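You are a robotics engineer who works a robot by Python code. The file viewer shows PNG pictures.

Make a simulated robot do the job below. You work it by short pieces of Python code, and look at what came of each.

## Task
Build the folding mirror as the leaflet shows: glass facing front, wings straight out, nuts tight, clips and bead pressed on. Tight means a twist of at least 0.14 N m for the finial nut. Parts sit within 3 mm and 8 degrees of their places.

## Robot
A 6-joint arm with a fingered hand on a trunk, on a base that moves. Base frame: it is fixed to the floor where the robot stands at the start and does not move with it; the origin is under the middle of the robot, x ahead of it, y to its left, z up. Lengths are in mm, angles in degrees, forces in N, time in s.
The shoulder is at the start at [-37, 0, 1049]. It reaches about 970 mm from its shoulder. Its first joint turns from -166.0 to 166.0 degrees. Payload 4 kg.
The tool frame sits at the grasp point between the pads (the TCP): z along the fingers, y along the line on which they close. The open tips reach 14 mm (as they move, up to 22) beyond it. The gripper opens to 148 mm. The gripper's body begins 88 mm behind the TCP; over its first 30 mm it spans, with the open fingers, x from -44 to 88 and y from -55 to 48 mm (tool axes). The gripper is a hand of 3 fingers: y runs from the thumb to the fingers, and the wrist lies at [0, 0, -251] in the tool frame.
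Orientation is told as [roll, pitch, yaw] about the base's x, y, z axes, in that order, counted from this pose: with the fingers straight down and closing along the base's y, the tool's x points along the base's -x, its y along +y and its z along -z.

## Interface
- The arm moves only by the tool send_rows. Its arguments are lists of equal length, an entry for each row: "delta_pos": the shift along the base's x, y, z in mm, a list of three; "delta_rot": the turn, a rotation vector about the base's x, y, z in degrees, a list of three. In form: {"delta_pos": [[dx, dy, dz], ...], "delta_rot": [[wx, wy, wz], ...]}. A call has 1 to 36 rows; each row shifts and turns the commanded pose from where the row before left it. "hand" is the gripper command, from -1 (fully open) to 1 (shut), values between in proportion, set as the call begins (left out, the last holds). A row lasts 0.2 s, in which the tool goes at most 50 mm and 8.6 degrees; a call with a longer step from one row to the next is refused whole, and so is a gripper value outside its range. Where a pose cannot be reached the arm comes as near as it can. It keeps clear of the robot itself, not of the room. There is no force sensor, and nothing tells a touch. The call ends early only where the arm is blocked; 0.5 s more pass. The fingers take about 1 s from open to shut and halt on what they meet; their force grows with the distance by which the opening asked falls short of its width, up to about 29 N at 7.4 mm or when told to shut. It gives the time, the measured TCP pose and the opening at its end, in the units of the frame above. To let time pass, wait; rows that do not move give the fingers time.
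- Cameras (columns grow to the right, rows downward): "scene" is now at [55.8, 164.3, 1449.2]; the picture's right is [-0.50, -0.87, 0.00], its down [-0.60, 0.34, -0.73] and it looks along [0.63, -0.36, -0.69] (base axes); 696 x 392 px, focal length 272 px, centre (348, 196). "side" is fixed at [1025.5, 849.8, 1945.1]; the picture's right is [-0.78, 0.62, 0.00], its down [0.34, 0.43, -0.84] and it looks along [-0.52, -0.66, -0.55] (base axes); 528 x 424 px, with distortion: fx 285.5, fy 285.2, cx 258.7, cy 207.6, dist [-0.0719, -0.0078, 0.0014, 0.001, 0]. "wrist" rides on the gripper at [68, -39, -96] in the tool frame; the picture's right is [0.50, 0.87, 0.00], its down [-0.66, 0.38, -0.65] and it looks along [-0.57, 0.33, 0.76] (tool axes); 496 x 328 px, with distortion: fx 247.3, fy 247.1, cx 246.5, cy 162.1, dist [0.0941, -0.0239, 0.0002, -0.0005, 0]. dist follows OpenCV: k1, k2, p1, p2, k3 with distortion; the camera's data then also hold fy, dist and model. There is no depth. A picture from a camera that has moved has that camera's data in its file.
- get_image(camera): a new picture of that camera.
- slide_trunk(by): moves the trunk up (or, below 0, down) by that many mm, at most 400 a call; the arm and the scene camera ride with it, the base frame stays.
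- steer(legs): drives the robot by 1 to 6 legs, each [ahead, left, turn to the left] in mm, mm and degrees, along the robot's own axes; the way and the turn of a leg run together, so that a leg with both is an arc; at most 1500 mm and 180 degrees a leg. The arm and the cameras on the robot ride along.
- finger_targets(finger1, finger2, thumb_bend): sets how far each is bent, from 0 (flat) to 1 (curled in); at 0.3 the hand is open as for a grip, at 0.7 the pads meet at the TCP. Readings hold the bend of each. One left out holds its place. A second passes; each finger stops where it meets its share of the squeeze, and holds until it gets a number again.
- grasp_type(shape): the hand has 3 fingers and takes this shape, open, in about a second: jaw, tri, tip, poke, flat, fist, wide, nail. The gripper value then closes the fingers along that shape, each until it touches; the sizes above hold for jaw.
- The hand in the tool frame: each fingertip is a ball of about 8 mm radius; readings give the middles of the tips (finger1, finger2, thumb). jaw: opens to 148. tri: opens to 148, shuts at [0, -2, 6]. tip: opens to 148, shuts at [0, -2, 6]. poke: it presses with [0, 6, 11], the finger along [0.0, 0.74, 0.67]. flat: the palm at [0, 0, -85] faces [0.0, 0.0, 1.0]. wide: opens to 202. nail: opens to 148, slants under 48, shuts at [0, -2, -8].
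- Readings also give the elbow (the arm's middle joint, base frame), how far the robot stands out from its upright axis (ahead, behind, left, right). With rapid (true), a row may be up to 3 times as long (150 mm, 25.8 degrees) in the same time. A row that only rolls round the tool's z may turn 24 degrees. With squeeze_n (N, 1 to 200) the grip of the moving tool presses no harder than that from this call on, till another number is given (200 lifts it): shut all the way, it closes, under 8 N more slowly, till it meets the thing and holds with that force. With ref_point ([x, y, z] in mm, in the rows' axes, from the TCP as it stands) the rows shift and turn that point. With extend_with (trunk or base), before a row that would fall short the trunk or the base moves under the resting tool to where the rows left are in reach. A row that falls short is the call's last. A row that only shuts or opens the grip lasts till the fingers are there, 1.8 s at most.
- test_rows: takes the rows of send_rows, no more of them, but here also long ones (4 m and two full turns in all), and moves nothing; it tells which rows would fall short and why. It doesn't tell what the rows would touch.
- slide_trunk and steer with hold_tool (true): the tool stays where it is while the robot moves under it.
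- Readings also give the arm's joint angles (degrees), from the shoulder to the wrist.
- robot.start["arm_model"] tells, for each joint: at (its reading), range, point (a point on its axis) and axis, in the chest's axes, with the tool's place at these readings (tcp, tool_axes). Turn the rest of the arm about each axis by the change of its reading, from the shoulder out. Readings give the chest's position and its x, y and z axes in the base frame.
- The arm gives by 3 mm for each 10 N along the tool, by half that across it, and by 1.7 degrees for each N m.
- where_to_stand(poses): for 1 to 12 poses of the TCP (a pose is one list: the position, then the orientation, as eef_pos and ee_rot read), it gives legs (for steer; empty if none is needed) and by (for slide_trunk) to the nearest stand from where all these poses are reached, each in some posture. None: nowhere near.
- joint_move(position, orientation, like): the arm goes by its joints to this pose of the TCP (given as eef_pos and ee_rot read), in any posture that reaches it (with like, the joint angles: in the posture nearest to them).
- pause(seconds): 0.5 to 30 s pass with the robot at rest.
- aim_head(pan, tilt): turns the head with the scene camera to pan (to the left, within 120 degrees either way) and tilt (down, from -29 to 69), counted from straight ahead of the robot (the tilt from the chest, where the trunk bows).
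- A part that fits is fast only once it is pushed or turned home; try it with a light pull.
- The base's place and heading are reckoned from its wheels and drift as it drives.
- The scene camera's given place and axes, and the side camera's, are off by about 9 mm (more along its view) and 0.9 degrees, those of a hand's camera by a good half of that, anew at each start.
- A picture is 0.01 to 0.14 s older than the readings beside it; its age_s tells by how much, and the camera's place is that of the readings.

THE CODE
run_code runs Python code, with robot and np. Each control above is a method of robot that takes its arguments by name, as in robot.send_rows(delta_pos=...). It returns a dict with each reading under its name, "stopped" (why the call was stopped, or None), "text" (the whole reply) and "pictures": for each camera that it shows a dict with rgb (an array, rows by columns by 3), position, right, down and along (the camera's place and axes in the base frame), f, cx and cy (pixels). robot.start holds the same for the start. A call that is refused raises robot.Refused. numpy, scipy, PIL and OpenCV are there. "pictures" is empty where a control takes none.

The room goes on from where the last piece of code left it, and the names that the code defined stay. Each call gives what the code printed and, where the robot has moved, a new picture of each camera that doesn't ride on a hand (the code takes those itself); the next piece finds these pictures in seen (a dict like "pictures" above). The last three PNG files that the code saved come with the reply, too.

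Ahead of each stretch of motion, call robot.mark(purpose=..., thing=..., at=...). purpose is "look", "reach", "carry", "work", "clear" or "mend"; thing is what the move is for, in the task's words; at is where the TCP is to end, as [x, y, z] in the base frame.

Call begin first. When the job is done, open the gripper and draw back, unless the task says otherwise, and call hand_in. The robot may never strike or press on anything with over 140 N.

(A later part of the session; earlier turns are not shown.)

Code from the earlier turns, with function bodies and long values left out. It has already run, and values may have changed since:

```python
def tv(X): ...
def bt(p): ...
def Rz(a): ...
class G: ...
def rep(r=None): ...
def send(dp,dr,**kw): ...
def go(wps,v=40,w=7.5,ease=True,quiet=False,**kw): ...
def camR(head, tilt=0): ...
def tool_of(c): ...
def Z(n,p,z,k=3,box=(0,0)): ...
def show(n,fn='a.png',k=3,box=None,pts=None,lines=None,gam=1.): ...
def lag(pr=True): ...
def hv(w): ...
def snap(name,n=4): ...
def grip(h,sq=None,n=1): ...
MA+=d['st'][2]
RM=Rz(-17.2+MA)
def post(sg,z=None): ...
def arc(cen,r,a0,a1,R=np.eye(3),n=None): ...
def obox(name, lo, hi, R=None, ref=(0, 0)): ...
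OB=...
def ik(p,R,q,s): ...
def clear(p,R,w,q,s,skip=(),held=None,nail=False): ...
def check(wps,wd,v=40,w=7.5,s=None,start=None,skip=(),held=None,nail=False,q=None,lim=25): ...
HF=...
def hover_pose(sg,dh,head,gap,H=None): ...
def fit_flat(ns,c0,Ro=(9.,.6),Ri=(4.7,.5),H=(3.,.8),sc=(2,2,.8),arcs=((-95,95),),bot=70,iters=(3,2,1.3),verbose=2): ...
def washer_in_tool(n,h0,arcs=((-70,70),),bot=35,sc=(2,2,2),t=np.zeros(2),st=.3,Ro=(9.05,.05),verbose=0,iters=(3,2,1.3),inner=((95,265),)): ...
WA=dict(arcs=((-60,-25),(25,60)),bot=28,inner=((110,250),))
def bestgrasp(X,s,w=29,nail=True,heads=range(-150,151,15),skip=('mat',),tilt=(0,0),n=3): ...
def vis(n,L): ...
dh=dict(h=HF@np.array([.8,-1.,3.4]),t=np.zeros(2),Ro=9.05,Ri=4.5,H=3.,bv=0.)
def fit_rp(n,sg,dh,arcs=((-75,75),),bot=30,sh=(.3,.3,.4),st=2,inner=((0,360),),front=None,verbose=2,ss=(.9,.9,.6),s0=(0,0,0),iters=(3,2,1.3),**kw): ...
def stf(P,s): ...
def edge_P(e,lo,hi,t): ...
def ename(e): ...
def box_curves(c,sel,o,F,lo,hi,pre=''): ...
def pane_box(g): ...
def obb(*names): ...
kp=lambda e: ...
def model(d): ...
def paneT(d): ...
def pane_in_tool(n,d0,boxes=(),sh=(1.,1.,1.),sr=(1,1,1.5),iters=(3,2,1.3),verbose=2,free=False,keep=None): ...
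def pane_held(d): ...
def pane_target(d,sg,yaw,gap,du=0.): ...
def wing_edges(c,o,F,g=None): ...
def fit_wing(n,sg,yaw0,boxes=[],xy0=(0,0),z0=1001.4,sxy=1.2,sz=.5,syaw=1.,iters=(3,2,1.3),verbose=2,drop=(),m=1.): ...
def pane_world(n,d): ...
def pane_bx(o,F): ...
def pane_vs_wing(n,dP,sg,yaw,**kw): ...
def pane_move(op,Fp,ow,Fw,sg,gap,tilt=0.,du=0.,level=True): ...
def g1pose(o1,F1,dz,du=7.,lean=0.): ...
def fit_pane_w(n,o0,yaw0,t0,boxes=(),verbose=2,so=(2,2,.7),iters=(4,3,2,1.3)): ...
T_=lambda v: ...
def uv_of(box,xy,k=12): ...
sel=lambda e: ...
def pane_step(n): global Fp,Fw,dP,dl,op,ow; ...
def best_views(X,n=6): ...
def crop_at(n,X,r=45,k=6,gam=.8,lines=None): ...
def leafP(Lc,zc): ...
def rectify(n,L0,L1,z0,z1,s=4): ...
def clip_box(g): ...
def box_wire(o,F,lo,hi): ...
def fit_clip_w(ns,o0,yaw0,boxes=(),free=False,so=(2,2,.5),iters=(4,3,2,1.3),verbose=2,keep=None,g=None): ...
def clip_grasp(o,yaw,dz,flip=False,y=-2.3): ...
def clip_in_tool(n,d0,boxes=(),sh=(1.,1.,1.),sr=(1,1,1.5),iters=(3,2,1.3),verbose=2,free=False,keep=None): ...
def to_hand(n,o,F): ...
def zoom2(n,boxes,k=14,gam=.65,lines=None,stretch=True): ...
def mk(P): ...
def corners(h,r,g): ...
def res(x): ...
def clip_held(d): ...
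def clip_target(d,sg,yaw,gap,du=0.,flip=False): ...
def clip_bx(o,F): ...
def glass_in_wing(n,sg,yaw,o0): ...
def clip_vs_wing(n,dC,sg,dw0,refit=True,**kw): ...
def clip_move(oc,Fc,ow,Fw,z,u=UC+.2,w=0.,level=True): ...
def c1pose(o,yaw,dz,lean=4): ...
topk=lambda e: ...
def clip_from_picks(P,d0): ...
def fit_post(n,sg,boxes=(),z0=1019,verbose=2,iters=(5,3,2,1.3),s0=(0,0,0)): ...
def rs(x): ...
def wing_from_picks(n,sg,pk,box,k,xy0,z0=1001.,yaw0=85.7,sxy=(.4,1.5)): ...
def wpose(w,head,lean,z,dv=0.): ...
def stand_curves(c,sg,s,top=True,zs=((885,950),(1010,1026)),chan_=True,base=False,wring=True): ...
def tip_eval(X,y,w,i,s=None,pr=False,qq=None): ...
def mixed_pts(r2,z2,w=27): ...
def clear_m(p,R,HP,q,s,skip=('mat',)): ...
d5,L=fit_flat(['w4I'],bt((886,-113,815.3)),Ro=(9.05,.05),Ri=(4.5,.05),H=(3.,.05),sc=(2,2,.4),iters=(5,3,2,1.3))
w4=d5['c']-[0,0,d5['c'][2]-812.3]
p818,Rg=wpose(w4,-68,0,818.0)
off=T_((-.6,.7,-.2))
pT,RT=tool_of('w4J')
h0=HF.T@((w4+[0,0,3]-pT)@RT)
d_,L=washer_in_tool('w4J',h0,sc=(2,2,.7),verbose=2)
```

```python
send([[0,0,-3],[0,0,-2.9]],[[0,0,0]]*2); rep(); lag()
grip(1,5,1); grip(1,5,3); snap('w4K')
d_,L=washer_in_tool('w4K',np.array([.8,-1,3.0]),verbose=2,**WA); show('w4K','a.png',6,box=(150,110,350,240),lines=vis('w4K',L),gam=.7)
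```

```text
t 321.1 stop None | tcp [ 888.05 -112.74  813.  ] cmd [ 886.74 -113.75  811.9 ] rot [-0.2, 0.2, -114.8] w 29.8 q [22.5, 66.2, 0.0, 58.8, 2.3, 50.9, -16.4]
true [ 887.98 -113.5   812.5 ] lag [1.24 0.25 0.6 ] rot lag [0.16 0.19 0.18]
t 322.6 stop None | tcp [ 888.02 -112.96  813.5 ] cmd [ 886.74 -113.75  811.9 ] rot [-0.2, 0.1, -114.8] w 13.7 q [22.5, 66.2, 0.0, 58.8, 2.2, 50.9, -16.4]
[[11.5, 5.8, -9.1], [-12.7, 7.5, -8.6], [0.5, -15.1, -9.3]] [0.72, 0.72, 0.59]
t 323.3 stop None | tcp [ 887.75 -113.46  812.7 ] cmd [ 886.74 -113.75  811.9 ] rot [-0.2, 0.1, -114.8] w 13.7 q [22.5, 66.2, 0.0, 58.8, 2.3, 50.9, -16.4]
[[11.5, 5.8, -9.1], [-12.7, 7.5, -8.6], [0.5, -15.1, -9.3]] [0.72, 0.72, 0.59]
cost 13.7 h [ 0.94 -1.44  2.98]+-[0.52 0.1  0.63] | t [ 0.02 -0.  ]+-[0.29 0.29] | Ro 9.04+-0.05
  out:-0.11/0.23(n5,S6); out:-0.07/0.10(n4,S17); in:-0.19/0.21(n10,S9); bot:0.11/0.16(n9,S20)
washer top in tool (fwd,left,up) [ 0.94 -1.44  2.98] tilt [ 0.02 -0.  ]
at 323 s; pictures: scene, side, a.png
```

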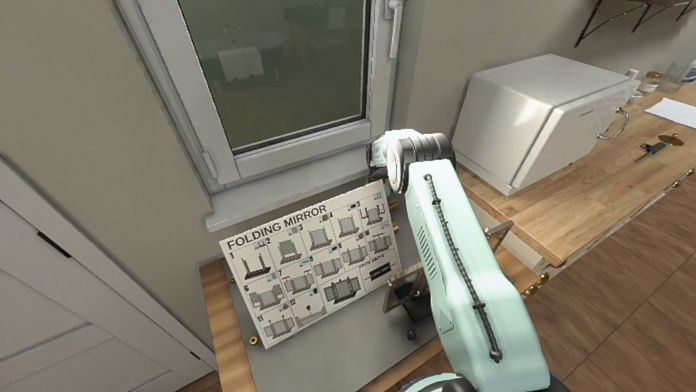

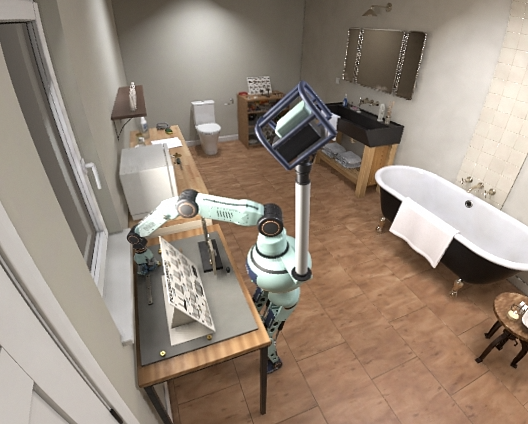

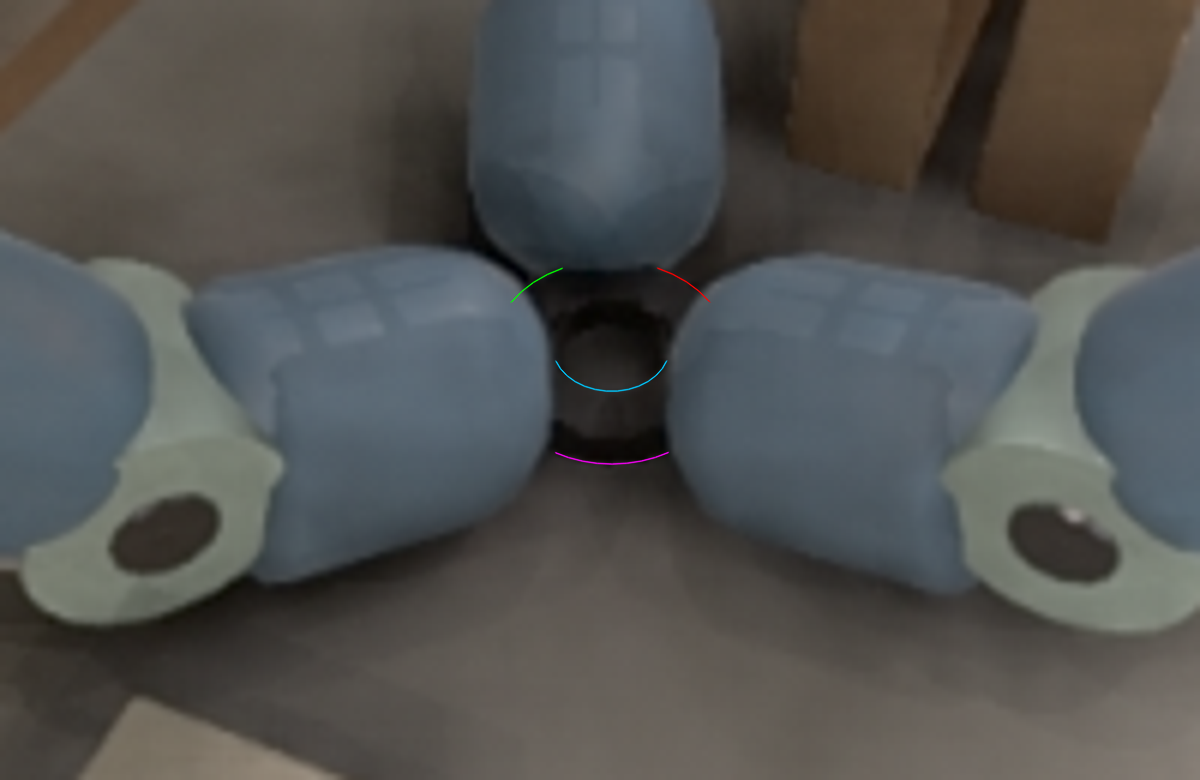

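```python
robot.mark(purpose='carry',thing='washer',at=post(-1,1025).round(0).tolist())
send([[0,0,3],T_((-1,0,5)),T_((-3,1,7)),T_((-5,1,8))],[[0,0,0]]*4); rep(); snap('w4L'); print(G.s['fingertips'])
d_,L=washer_in_tool('w4L',np.array([.9,-1.2,3.2]),st=1.5,sc=(.7,.7,.7),verbose=2,**WA); show('w4L','a.png',6,box=(150,110,350,240),lines=vis('w4L',L),gam=.7)
dh2=dict(dh,h=HF@d_['h'],t=d_['t']*.5)
pa,Ra=hover_pose(-1,dh2,MA,18); pa=pa+RM@[-.3,-1,-.5]; print(tv(pa))
wps=[(bt((868,-116,880)),G.R,24),(bt((850,-150,945)),camR(-62)),(bt((770,-190,1020)),camR(-45)),(bt((650,-200,1085)),camR(-18)),(pa+T_((22,0,26)),Ra),(pa+[0,0,9],Ra,20),(pa,Ra,10)]
check(wps,13,nail=True,lim=30)
```

```text
t 324.5 stop None | tcp [ 877.71 -112.48  835.5 ] cmd [ 877.74 -111.75  834.9 ] rot [-0.1, 0.1, -114.8] w 13.1 q [22.7, 61.9, 0.0, 64.0, 2.3, 49.9, -16.8]
[[11.5, 5.8, -9.1], [-12.7, 7.5, -8.6], [0.2, -15.1, -7.7]]
cost 16.5 h [ 0.42 -1.62  3.31]+-[0.4  0.12 0.49] | t [ 0.54 -1.13]+-[1.05 0.92] | Ro 9.07+-0.05
  out:-0.12/0.12(n3,S5); out:-0.14/0.21(n4,S23); in:-0.28/0.48(n11,S9); bot:-0.02/0.06(n9,S24)
washer top in tool (fwd,left,up) [ 0.42 -1.62  3.31] tilt [ 0.54 -1.13]
[ 536.94 -189.87 1059.29]
   standC:4.5 finger@[878.0, -112.0, 835.0]; sill:11.0 body-112@[878.0, -112.0, 835.0]; fin1:14.2 finger@[878.0, -112.0, 835.0]; post-1:18.2 finger@[537.0, -190.0, 1059.0]; mat:22.0 finger@[878.0, -112.0, 835.0]; bar:22.6 finger@[878.0, -112.0, 835.0]; leaf:24.1 cam@[834.0, -158.0, 960.0]
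   q end [  53.   13.    0.  117.    4.   48. -112.]
at 325 s; pictures: scene, side, a.png
```

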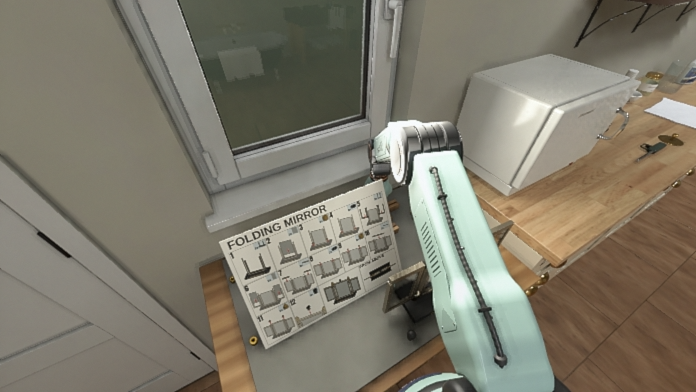

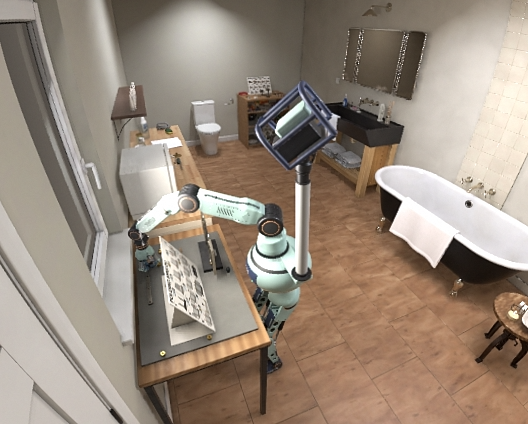

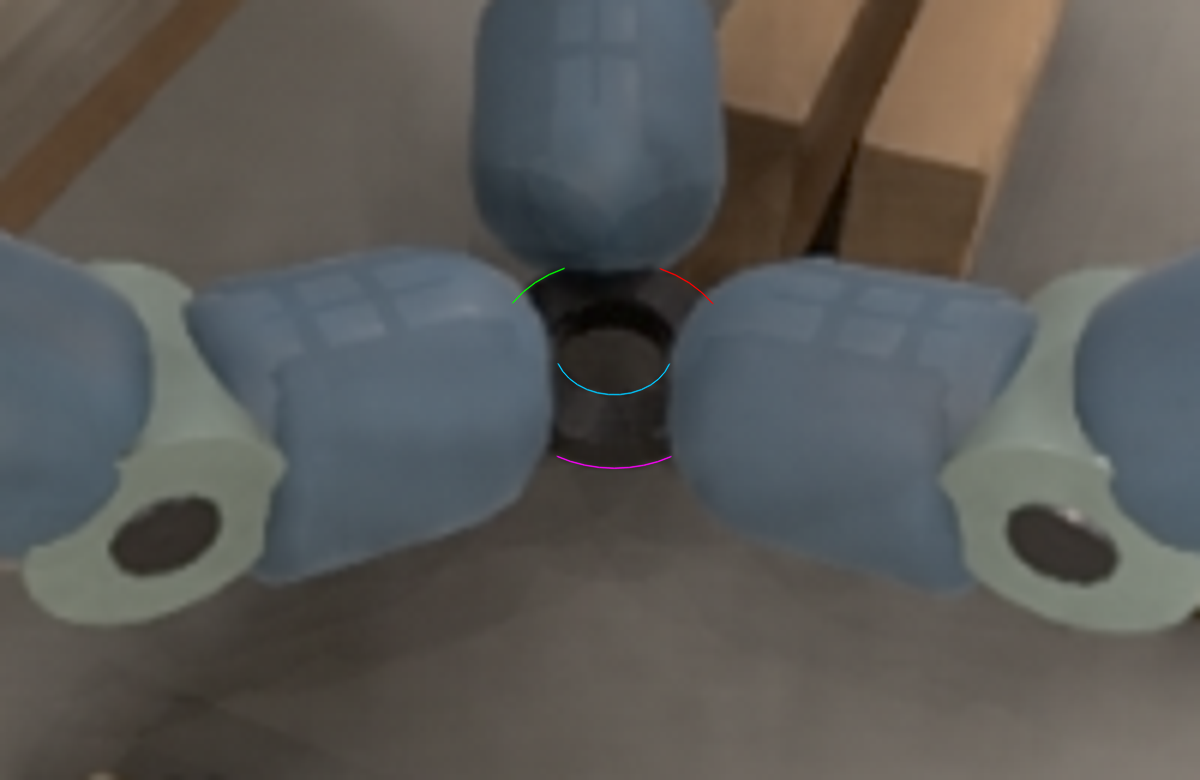

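```python
dh2=dict(dh,h=HF@np.array([.6,-1.55,3.1]),t=np.array([.2,-.4]))
pa,Ra=hover_pose(-1,dh2,MA,18); pa=pa+RM@[-.3,-.7,0]
wps=[(bt((868,-113,880)),G.R,24),(bt((850,-150,945)),camR(-62)),(bt((770,-190,1020)),camR(-45)),(bt((650,-200,1085)),camR(-18)),(pa+T_((22,0,26)),Ra),(pa+[0,0,9],Ra,20),(pa,Ra,10)]
go(wps,34); lag(); snap('w4M'); print(G.s['fingertips'])
d_,off,L=fit_rp('w4M',-1,dh2,st=1,s0=(-.3,-.8,-.5),**WA); show('w4M','a.png',6,box=(190,130,310,320),lines=vis('w4M',L)); show('w4M','b.png',2)
```

```text
t 328.8 stop None | tcp [ 537.78 -190.49 1058.9 ] cmd [ 536.79 -189.63 1060.  ] rot [-0.5, 0.4, -51.6] w 14.0 q [53.4, 12.7, 0.0, 116.7, 4.1, 48.2, -111.9]
true [ 537.9  -190.26 1059.33] lag [ 1.12 -0.63 -0.67] rot lag [ 0.02  0.22 -0.06]
[[12.3, 5.9, -8.9], [-12.7, 7.5, -8.6], [-0.3, -15.2, -9.3]]
cost 57.6 h [-1.28 -0.95 -3.11]+-[0.19 0.15 0.26] | t [-0.36  0.03]+-[0.83 0.66] | s [ 0.37 -0.85 -0.51]+-[0.24 0.06 0.48]
  out:-0.07/0.11(n4,S38); out:0.11/0.76(n5,S23); in:-0.13/0.65(n14,S25); bot:-0.04/0.13(n9,S109); ptop:-0.61/0.61(n20,S88); sil:-0.76/0.76(n14,S21); sil:0.34/0.34(n14,S8); sil:-0.20/0.20(n13,S69); sil:0.08/0.08(n14,S67); chf:-0.16/0.16(n4,S181); chb:0.03/0.04(n4,S123); wring:0.81/0.81(n13,S143)
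OFF [ 0.5  -0.34 17.84] axis lean [0.66 0.56]
at 329 s; pictures: scene, side, a.png, b.png
```

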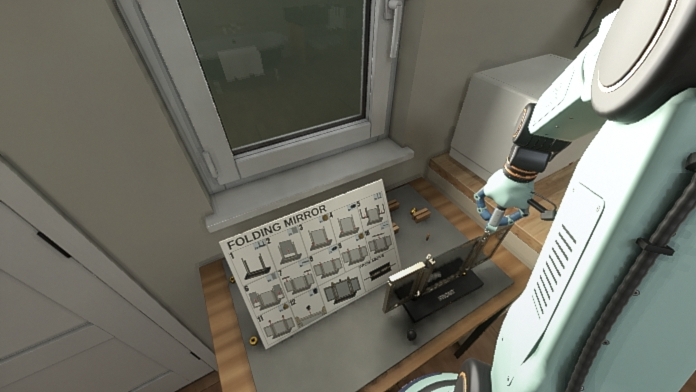

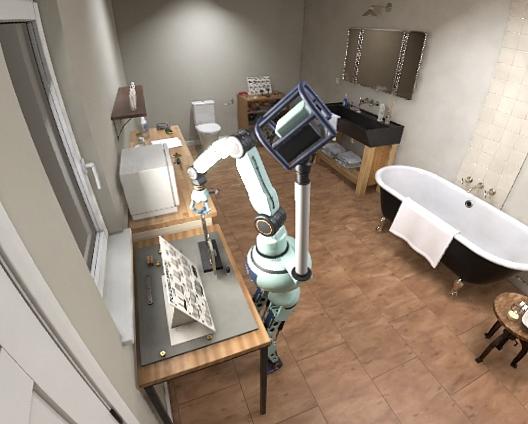

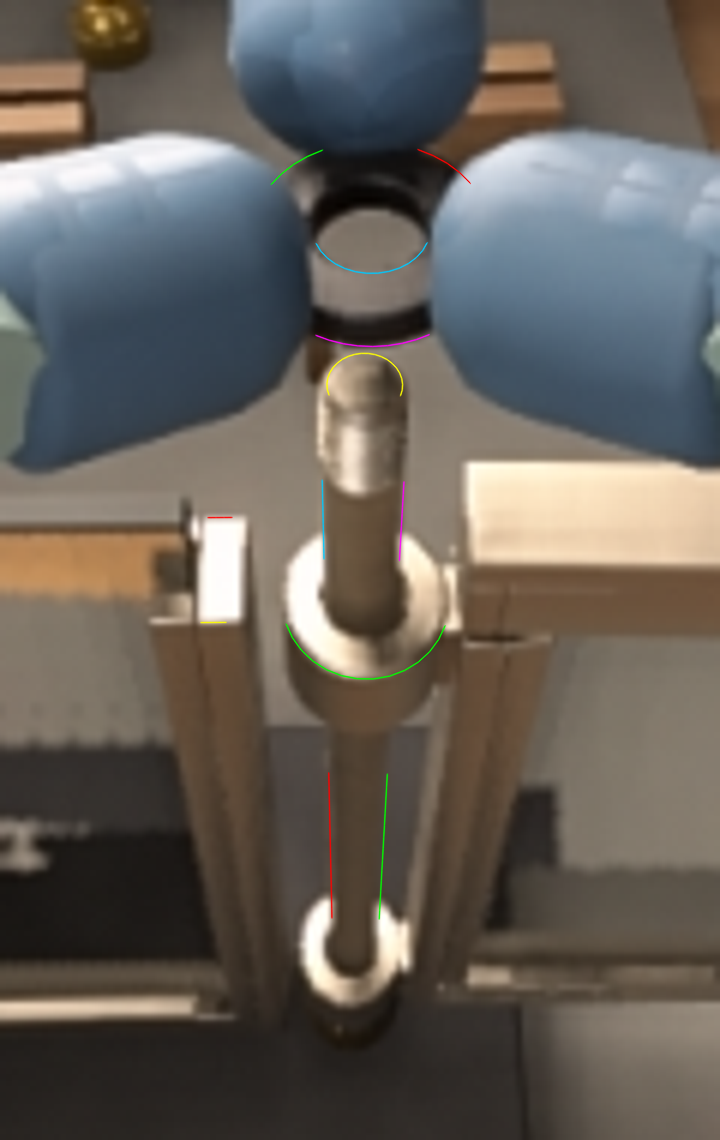

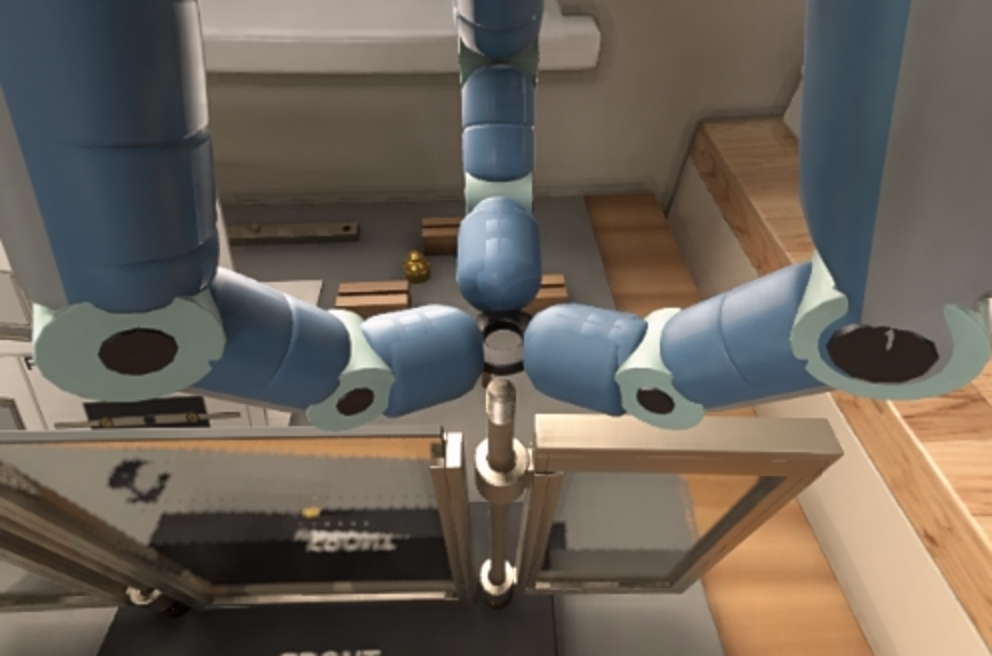

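```python
mv=RM@np.array([-off[0],-off[1]+.15,2.3-off[2]]); go([(G.p+mv+[0,0,5],None,6),(G.p+mv,None,5)],6,ease=False); lag(); snap('w4N')
d_,off,L=fit_rp('w4N',-1,dh2,st=1,top=False,s0=(.2,-.7,-.5),**WA); show('w4N','a.png',6,box=(190,130,310,320),lines=vis('w4N',L))
```

```text
t 329.8 stop None | tcp [ 537.2  -189.63 1044.4 ] cmd [ 536.33 -189.11 1044.46] rot [-0.5, 0.4, -51.6] w 14.0 q [53.2, 14.1, 0.0, 117.7, 4.3, 45.8, -112.0]
true [ 537.05 -189.9  1044.59] lag [ 0.72 -0.79  0.13] rot lag [-0.01  0.21 -0.11]
cost 40.2 h [-1.31 -1.01 -3.07]+-[0.19 0.14 0.26] | t [-0.46  0.24]+-[0.8  0.64] | s [ 0.53 -0.88 -0.8 ]+-[0.28 0.06 0.49]
  out:0.00/0.06(n4,S47); out:0.14/0.19(n5,S22); in:0.20/0.55(n14,S67); bot:-0.09/0.20(n9,S89); sil:-0.65/0.65(n14,S23); sil:0.26/0.26(n14,S12); sil:-0.05/0.08(n14,S60); sil:0.08/0.12(n14,S80); chf:0.07/0.07(n4,S150); chb:-0.09/0.09(n4,S179); wring:0.69/0.69(n13,S126)
OFF [-0.56 -0.09  3.35] axis lean [0.85 0.68]
at 330 s; pictures: scene, side, a.png
```

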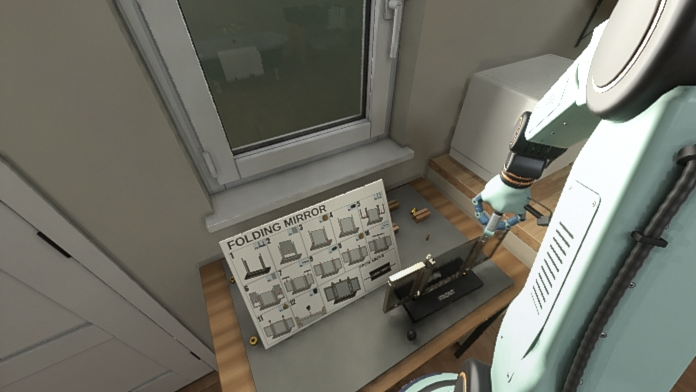

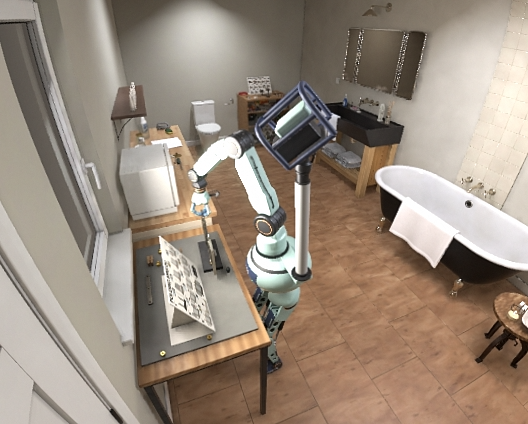

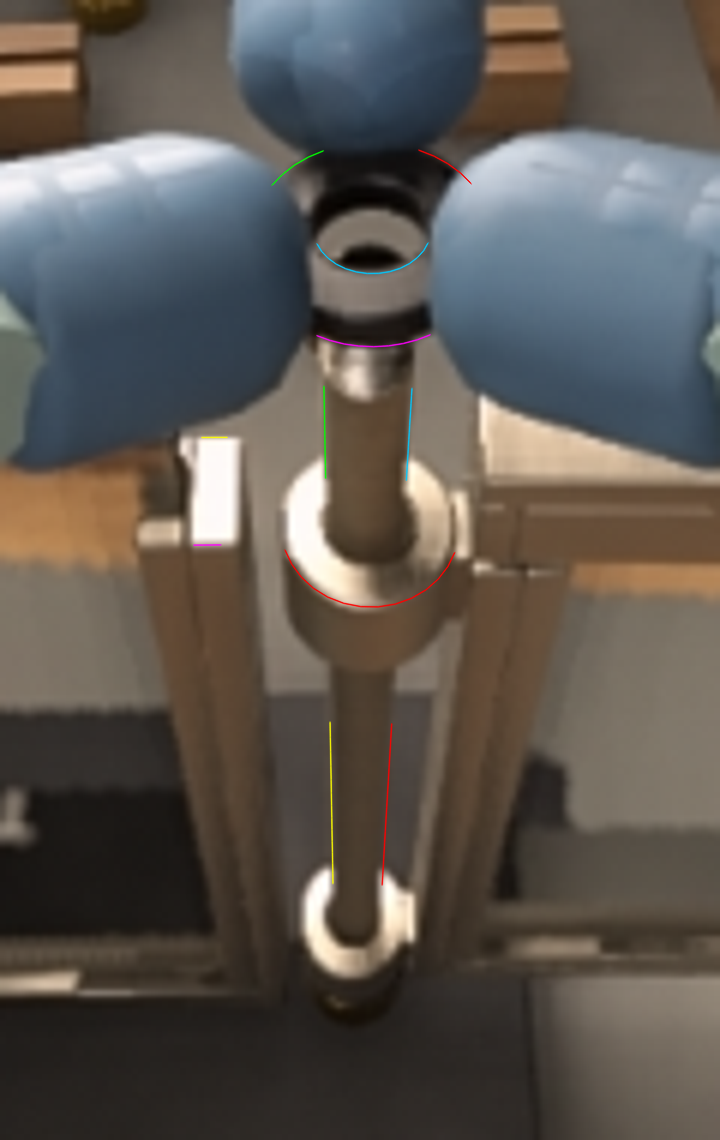

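```python
send([RM@[.35,.25,-1],[0,0,-2],[0,0,-2.5],[0,0,-3]],[[0,0,0]]*4); rep(); lag(); snap('w4O'); print(G.s['fingertips'])
d_,off,L=fit_rp('w4O',-1,dh2,st=2,top=False,s0=(0,-.5,-.5),zs=((885,950),(1010,1020)),**dict(WA,inner=())); show('w4O','a.png',6,box=(190,130,310,260),lines=vis('w4O',L))
```

```text
t 330.9 stop None | tcp [ 536.65 -188.54 1035.4 ] cmd [ 536.69 -188.88 1035.96] rot [-0.5, 0.4, -51.6] w 13.7 q [53.0, 14.8, 0.0, 118.2, 4.4, 44.4, -111.9]
true [ 537.2  -189.05 1035.47] lag [ 0.51 -0.16 -0.49] rot lag [-0.01  0.24 -0.01]
[[11.2, 6.2, -9.0], [-12.9, 5.6, -9.3], [-0.5, -15.1, -8.3]]
cost 43.1 h [-1.45 -0.88 -3.36]+-[0.2  0.16 0.27] | t [-0.15  0.65]+-[1.27 0.77] | s [-0.36 -0.75 -1.49]+-[0.29 0.06 0.51]
  out:-0.03/0.05(n4,S54); out:0.04/0.18(n4,S17); bot:0.07/0.12(n9,S90); sil:-0.24/0.24(n14,S27); sil:0.29/0.29(n14,S12); sil:-0.09/0.15(n14,S47); sil:0.09/0.09(n14,S74); chf:-0.03/0.03(n4,S156); chb:-0.81/0.81(n4,S189); wring:0.97/0.97(n11,S138)
OFF [ 0.59  0.71 -4.79] axis lean [1.28 0.38]
at 331 s; pictures: scene, side, a.png
```

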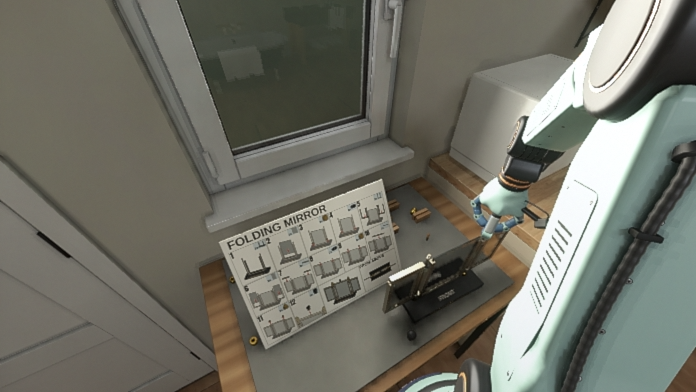

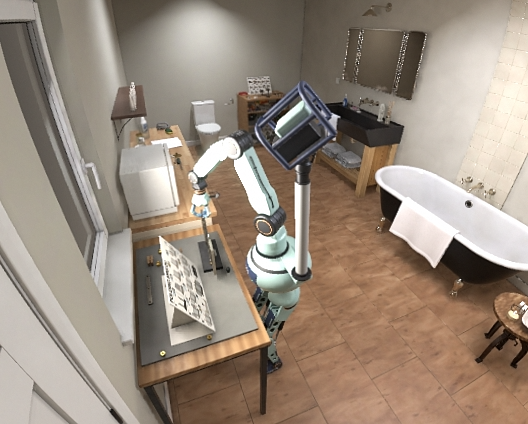

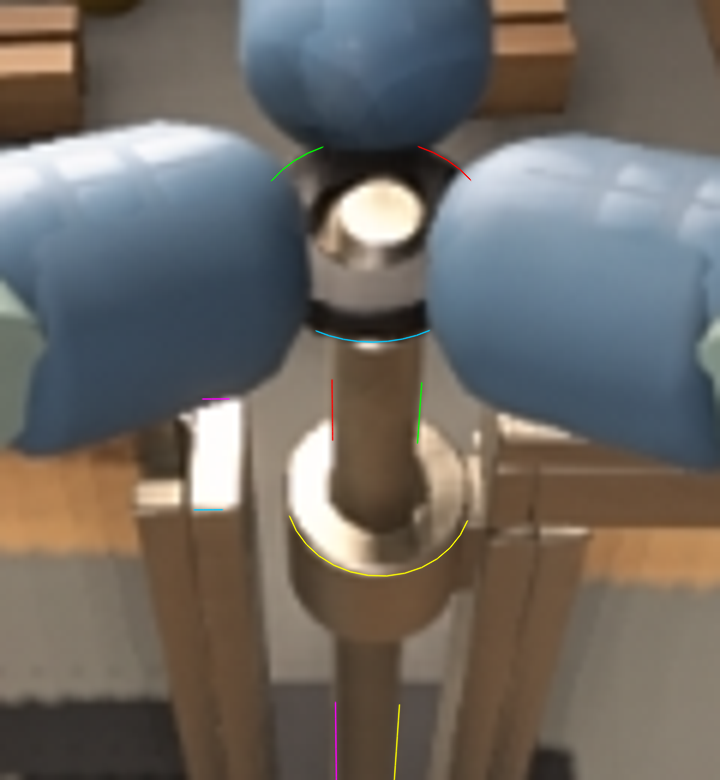

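```python
send([RM@[-.3,-.5,-3],[0,0,-5],[0,0,-3.5]],[[0,0,0]]*3); rep()
robot.mark(purpose='clear',thing='washer',at=(G.p+[0,0,50]).round(0).tolist())
grip(hv(27),n=3); snap('w4P'); show('w4P','a.png',5,box=(170,100,330,320))
print(best_views(bt((667,394.5,820)),5),best_views(bt((868.6,401,820)),5))
for nm,X in(('sp2',(667,394.5,828.3)),('sp3',(868.6,401,828.3))):
  for tilt in[(0,0),(0,-5),(0,-10),(5,-5),(5,-10),(10,-10),(-4,0)]:
    print(nm,tilt,bestgrasp(X,G.s,w=32,nail=False,skip=('mat',nm),heads=range(-180,181,15),tilt=tilt,n=1))
```

```text
t 332.0 stop None | tcp [ 535.63 -190.64 1023.5 ] cmd [ 536.36 -189.36 1024.46] rot [-0.5, 0.4, -51.6] w 13.1 q [53.1, 16.0, 0.0, 118.9, 4.6, 42.6, -112.2]
t 333.3 stop None | tcp [ 535.66 -190.73 1023.7 ] cmd [ 536.36 -189.36 1024.46] rot [-0.5, 0.4, -51.6] w 26.2 q [53.1, 16.0, 0.0, 118.8, 4.5, 42.6, -112.1]
[[17.9, 10.5, -9.0], [-19.4, 9.5, -8.0], [-0.5, -21.0, -9.1]] [0.68, 0.68, 0.56]
[(161, 'w1E', 1), (161, 'w1F', 1), (161, 'w1I', 1), (161, 'w1J', 1), (162, 'w1C', 1)] [(355, 'w1G', 1), (367, 'w1A', 1), (456, 'leaf1', 0), (615, 'g1B', 3), (629, 'g1C', 3)]
sp2 (0, 0) [(-7.5, -150, [(-7.5, 'leaf', 'finger'), (4.0, 'leaffoot', 'finger'), (92.4, 'gus1', 'body-188')], [-33.0, 44.0, 0.0, 112.0, -7.0, 21.0, 129.0])]
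sp2 (0, -5) [(-5.8, -150, [(-5.8, 'leaf', 'body-100'), (4.2, 'leaffoot', 'finger'), (101.4, 'gus1', 'finger')], [-35.0, 45.0, 0.0, 109.0, -16.0, 26.0, 139.0])]
sp2 (0, -10) [(-3.2, -150, [(-3.2, 'leaf', 'finger'), (4.6, 'leaffoot', 'finger'), (103.9, 'gus1', 'finger')], [-37.0, 46.0, 0.0, 106.0, -21.0, 32.0, 146.0])]
sp2 (5, -5) [(-4.3, -150, [(-4.3, 'leaf', 'finger'), (3.2, 'leaffoot', 'finger'), (103.5, 'gus1', 'finger')], [-37.0, 44.0, 0.0, 113.0, -28.0, 21.0, 153.0])]
sp2 (5, -10) [(-3.6, -150, [(-3.6, 'leaf', 'finger'), (3.5, 'leaffoot', 'finger'), (106.0, 'gus1', 'finger')], [-39.0, 45.0, 0.0, 110.0, -31.0, 27.0, 158.0])]
sp2 (10, -10) [(-4.0, -30, [(-4.0, 'leaf', 'finger'), (2.5, 'leaffoot', 'finger'), (108.4, 'gus1', 'finger')], [-41.0, 44.0, 0.0, 113.0, -45.0, 25.0, 53.0])]
sp2 (-4, 0) [(-5.5, -150, [(-5.5, 'leaf', 'body-100'), (3.9, 'leaffoot', 'finger'), (84.3, 'gus1', 'body-188')], [-32.0, 45.0, 0.0, 109.0, -1.0, 26.0, 122.0])]
sp3 (0, 0) [(13.5, -135, [(13.5, 'leaf', 'forearm'), (16.5, 'leaffoot', 'finger'), (26.2, 'wall', 'cam')], [-24.0, 62.0, 0.0, 66.0, -3.0, 48.0, 100.0])]
sp3 (0, -5) [(17.2, -45, [(17.2, 'leaf', 'forearm'), (21.4, 'leaffoot', 'finger'), (29.3, 'sill', 'body-112')], [-26.0, 63.0, 0.0, 62.0, -8.0, 53.0, 15.0])]
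sp3 (0, -10) [(22.9, -105, [(22.9, 'leaf', 'forearm'), (26.9, 'leaffoot', 'finger'), (30.4, 'sill', 'body-112')], [-27.0, 65.0, 0.0, 58.0, -13.0, 57.0, 80.0])]
sp3 (5, -5) [(11.0, -90, [(11.0, 'leaf', 'forearm'), (32.4, 'leaffoot', 'finger'), (37.6, 'sill', 'body-112')], [-27.0, 61.0, 0.0, 69.0, -13.0, 45.0, 65.0])]
sp3 (5, -10) [(21.1, 15, [(21.1, 'leaf', 'forearm'), (26.8, 'leaffoot', 'finger'), (38.3, 'sill', 'body-112')], [-28.0, 62.0, 0.0, 65.0, -18.0, 50.0, -35.0])]
sp3 (10, -10) [(18.8, -45, [(18.8, 'leaf', 'forearm'), (19.8, 'leaffoot', 'finger'), (46.5, 'sill', 'body-100')], [-29.0, 60.0, 0.0, 72.0, -24.0, 43.0, 32.0])]
sp3 (-4, 0) [(19.7, -120, [(19.7, 'leaf', 'forearm'), (20.4, 'leaffoot', 'finger'), (23.2, 'sill', 'body-124')], [-23.0, 64.0, 0.0, 60.0, -0.0, 55.0, 83.0])]
at 333 s; pictures: scene, side, a.png
```

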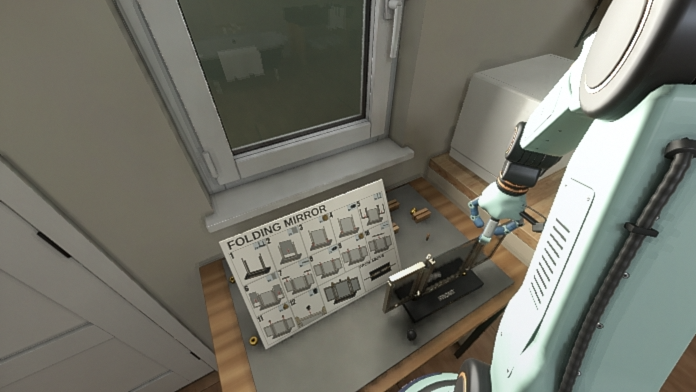

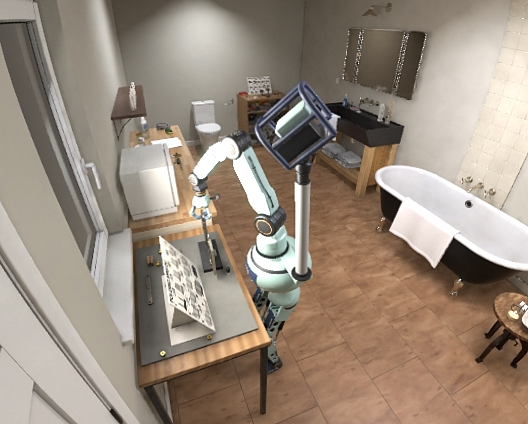

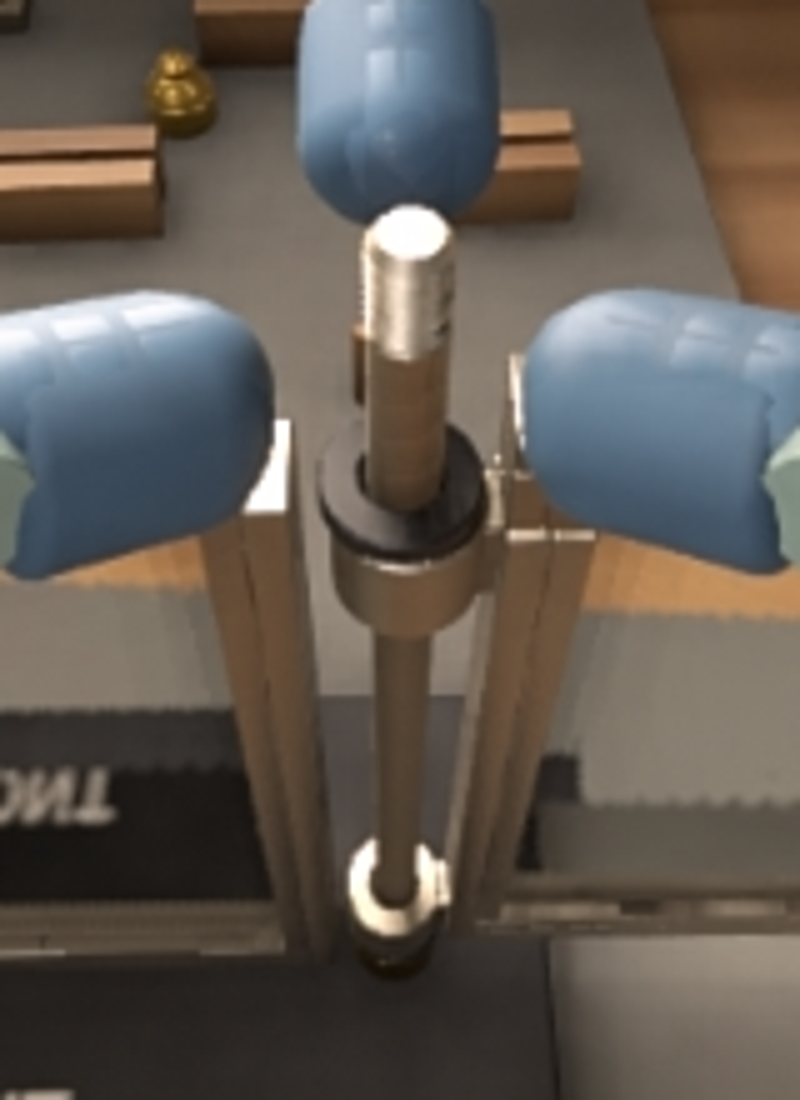

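```python
nm,c_,Rb,h_=OB['leaf']; print(tv(c_),(Rz(17.2)@Rb).round(3),h_)
def leaf_edge_lines():
    nm,c_,Rb,h_=OB['leaf']; out=[]
    for sx in(-1,1): out.append(np.linspace(c_+Rb@[sx*h_[0],h_[1],-h_[2]],c_+Rb@[sx*h_[0],h_[1],h_[2]],30))
    return out
sp2=bt((667,394.5,825.9))
for n,fn in(('w1A','a.png'),('w1G','b.png'),('w1C','c.png')): show(n,fn,3,lines=vis(n,leaf_edge_lines()+[arc(sp2,8.85,0,360,np.eye(3),n=30)]))
```

```text
[708.5 163.  948. ] [[ 0.87  0.02  0.49]
 [-0.01  1.   -0.01]
 [-0.49  0.    0.87]] [  3 210 154]
at 333 s; pictures: a.png, b.png, c.png
```

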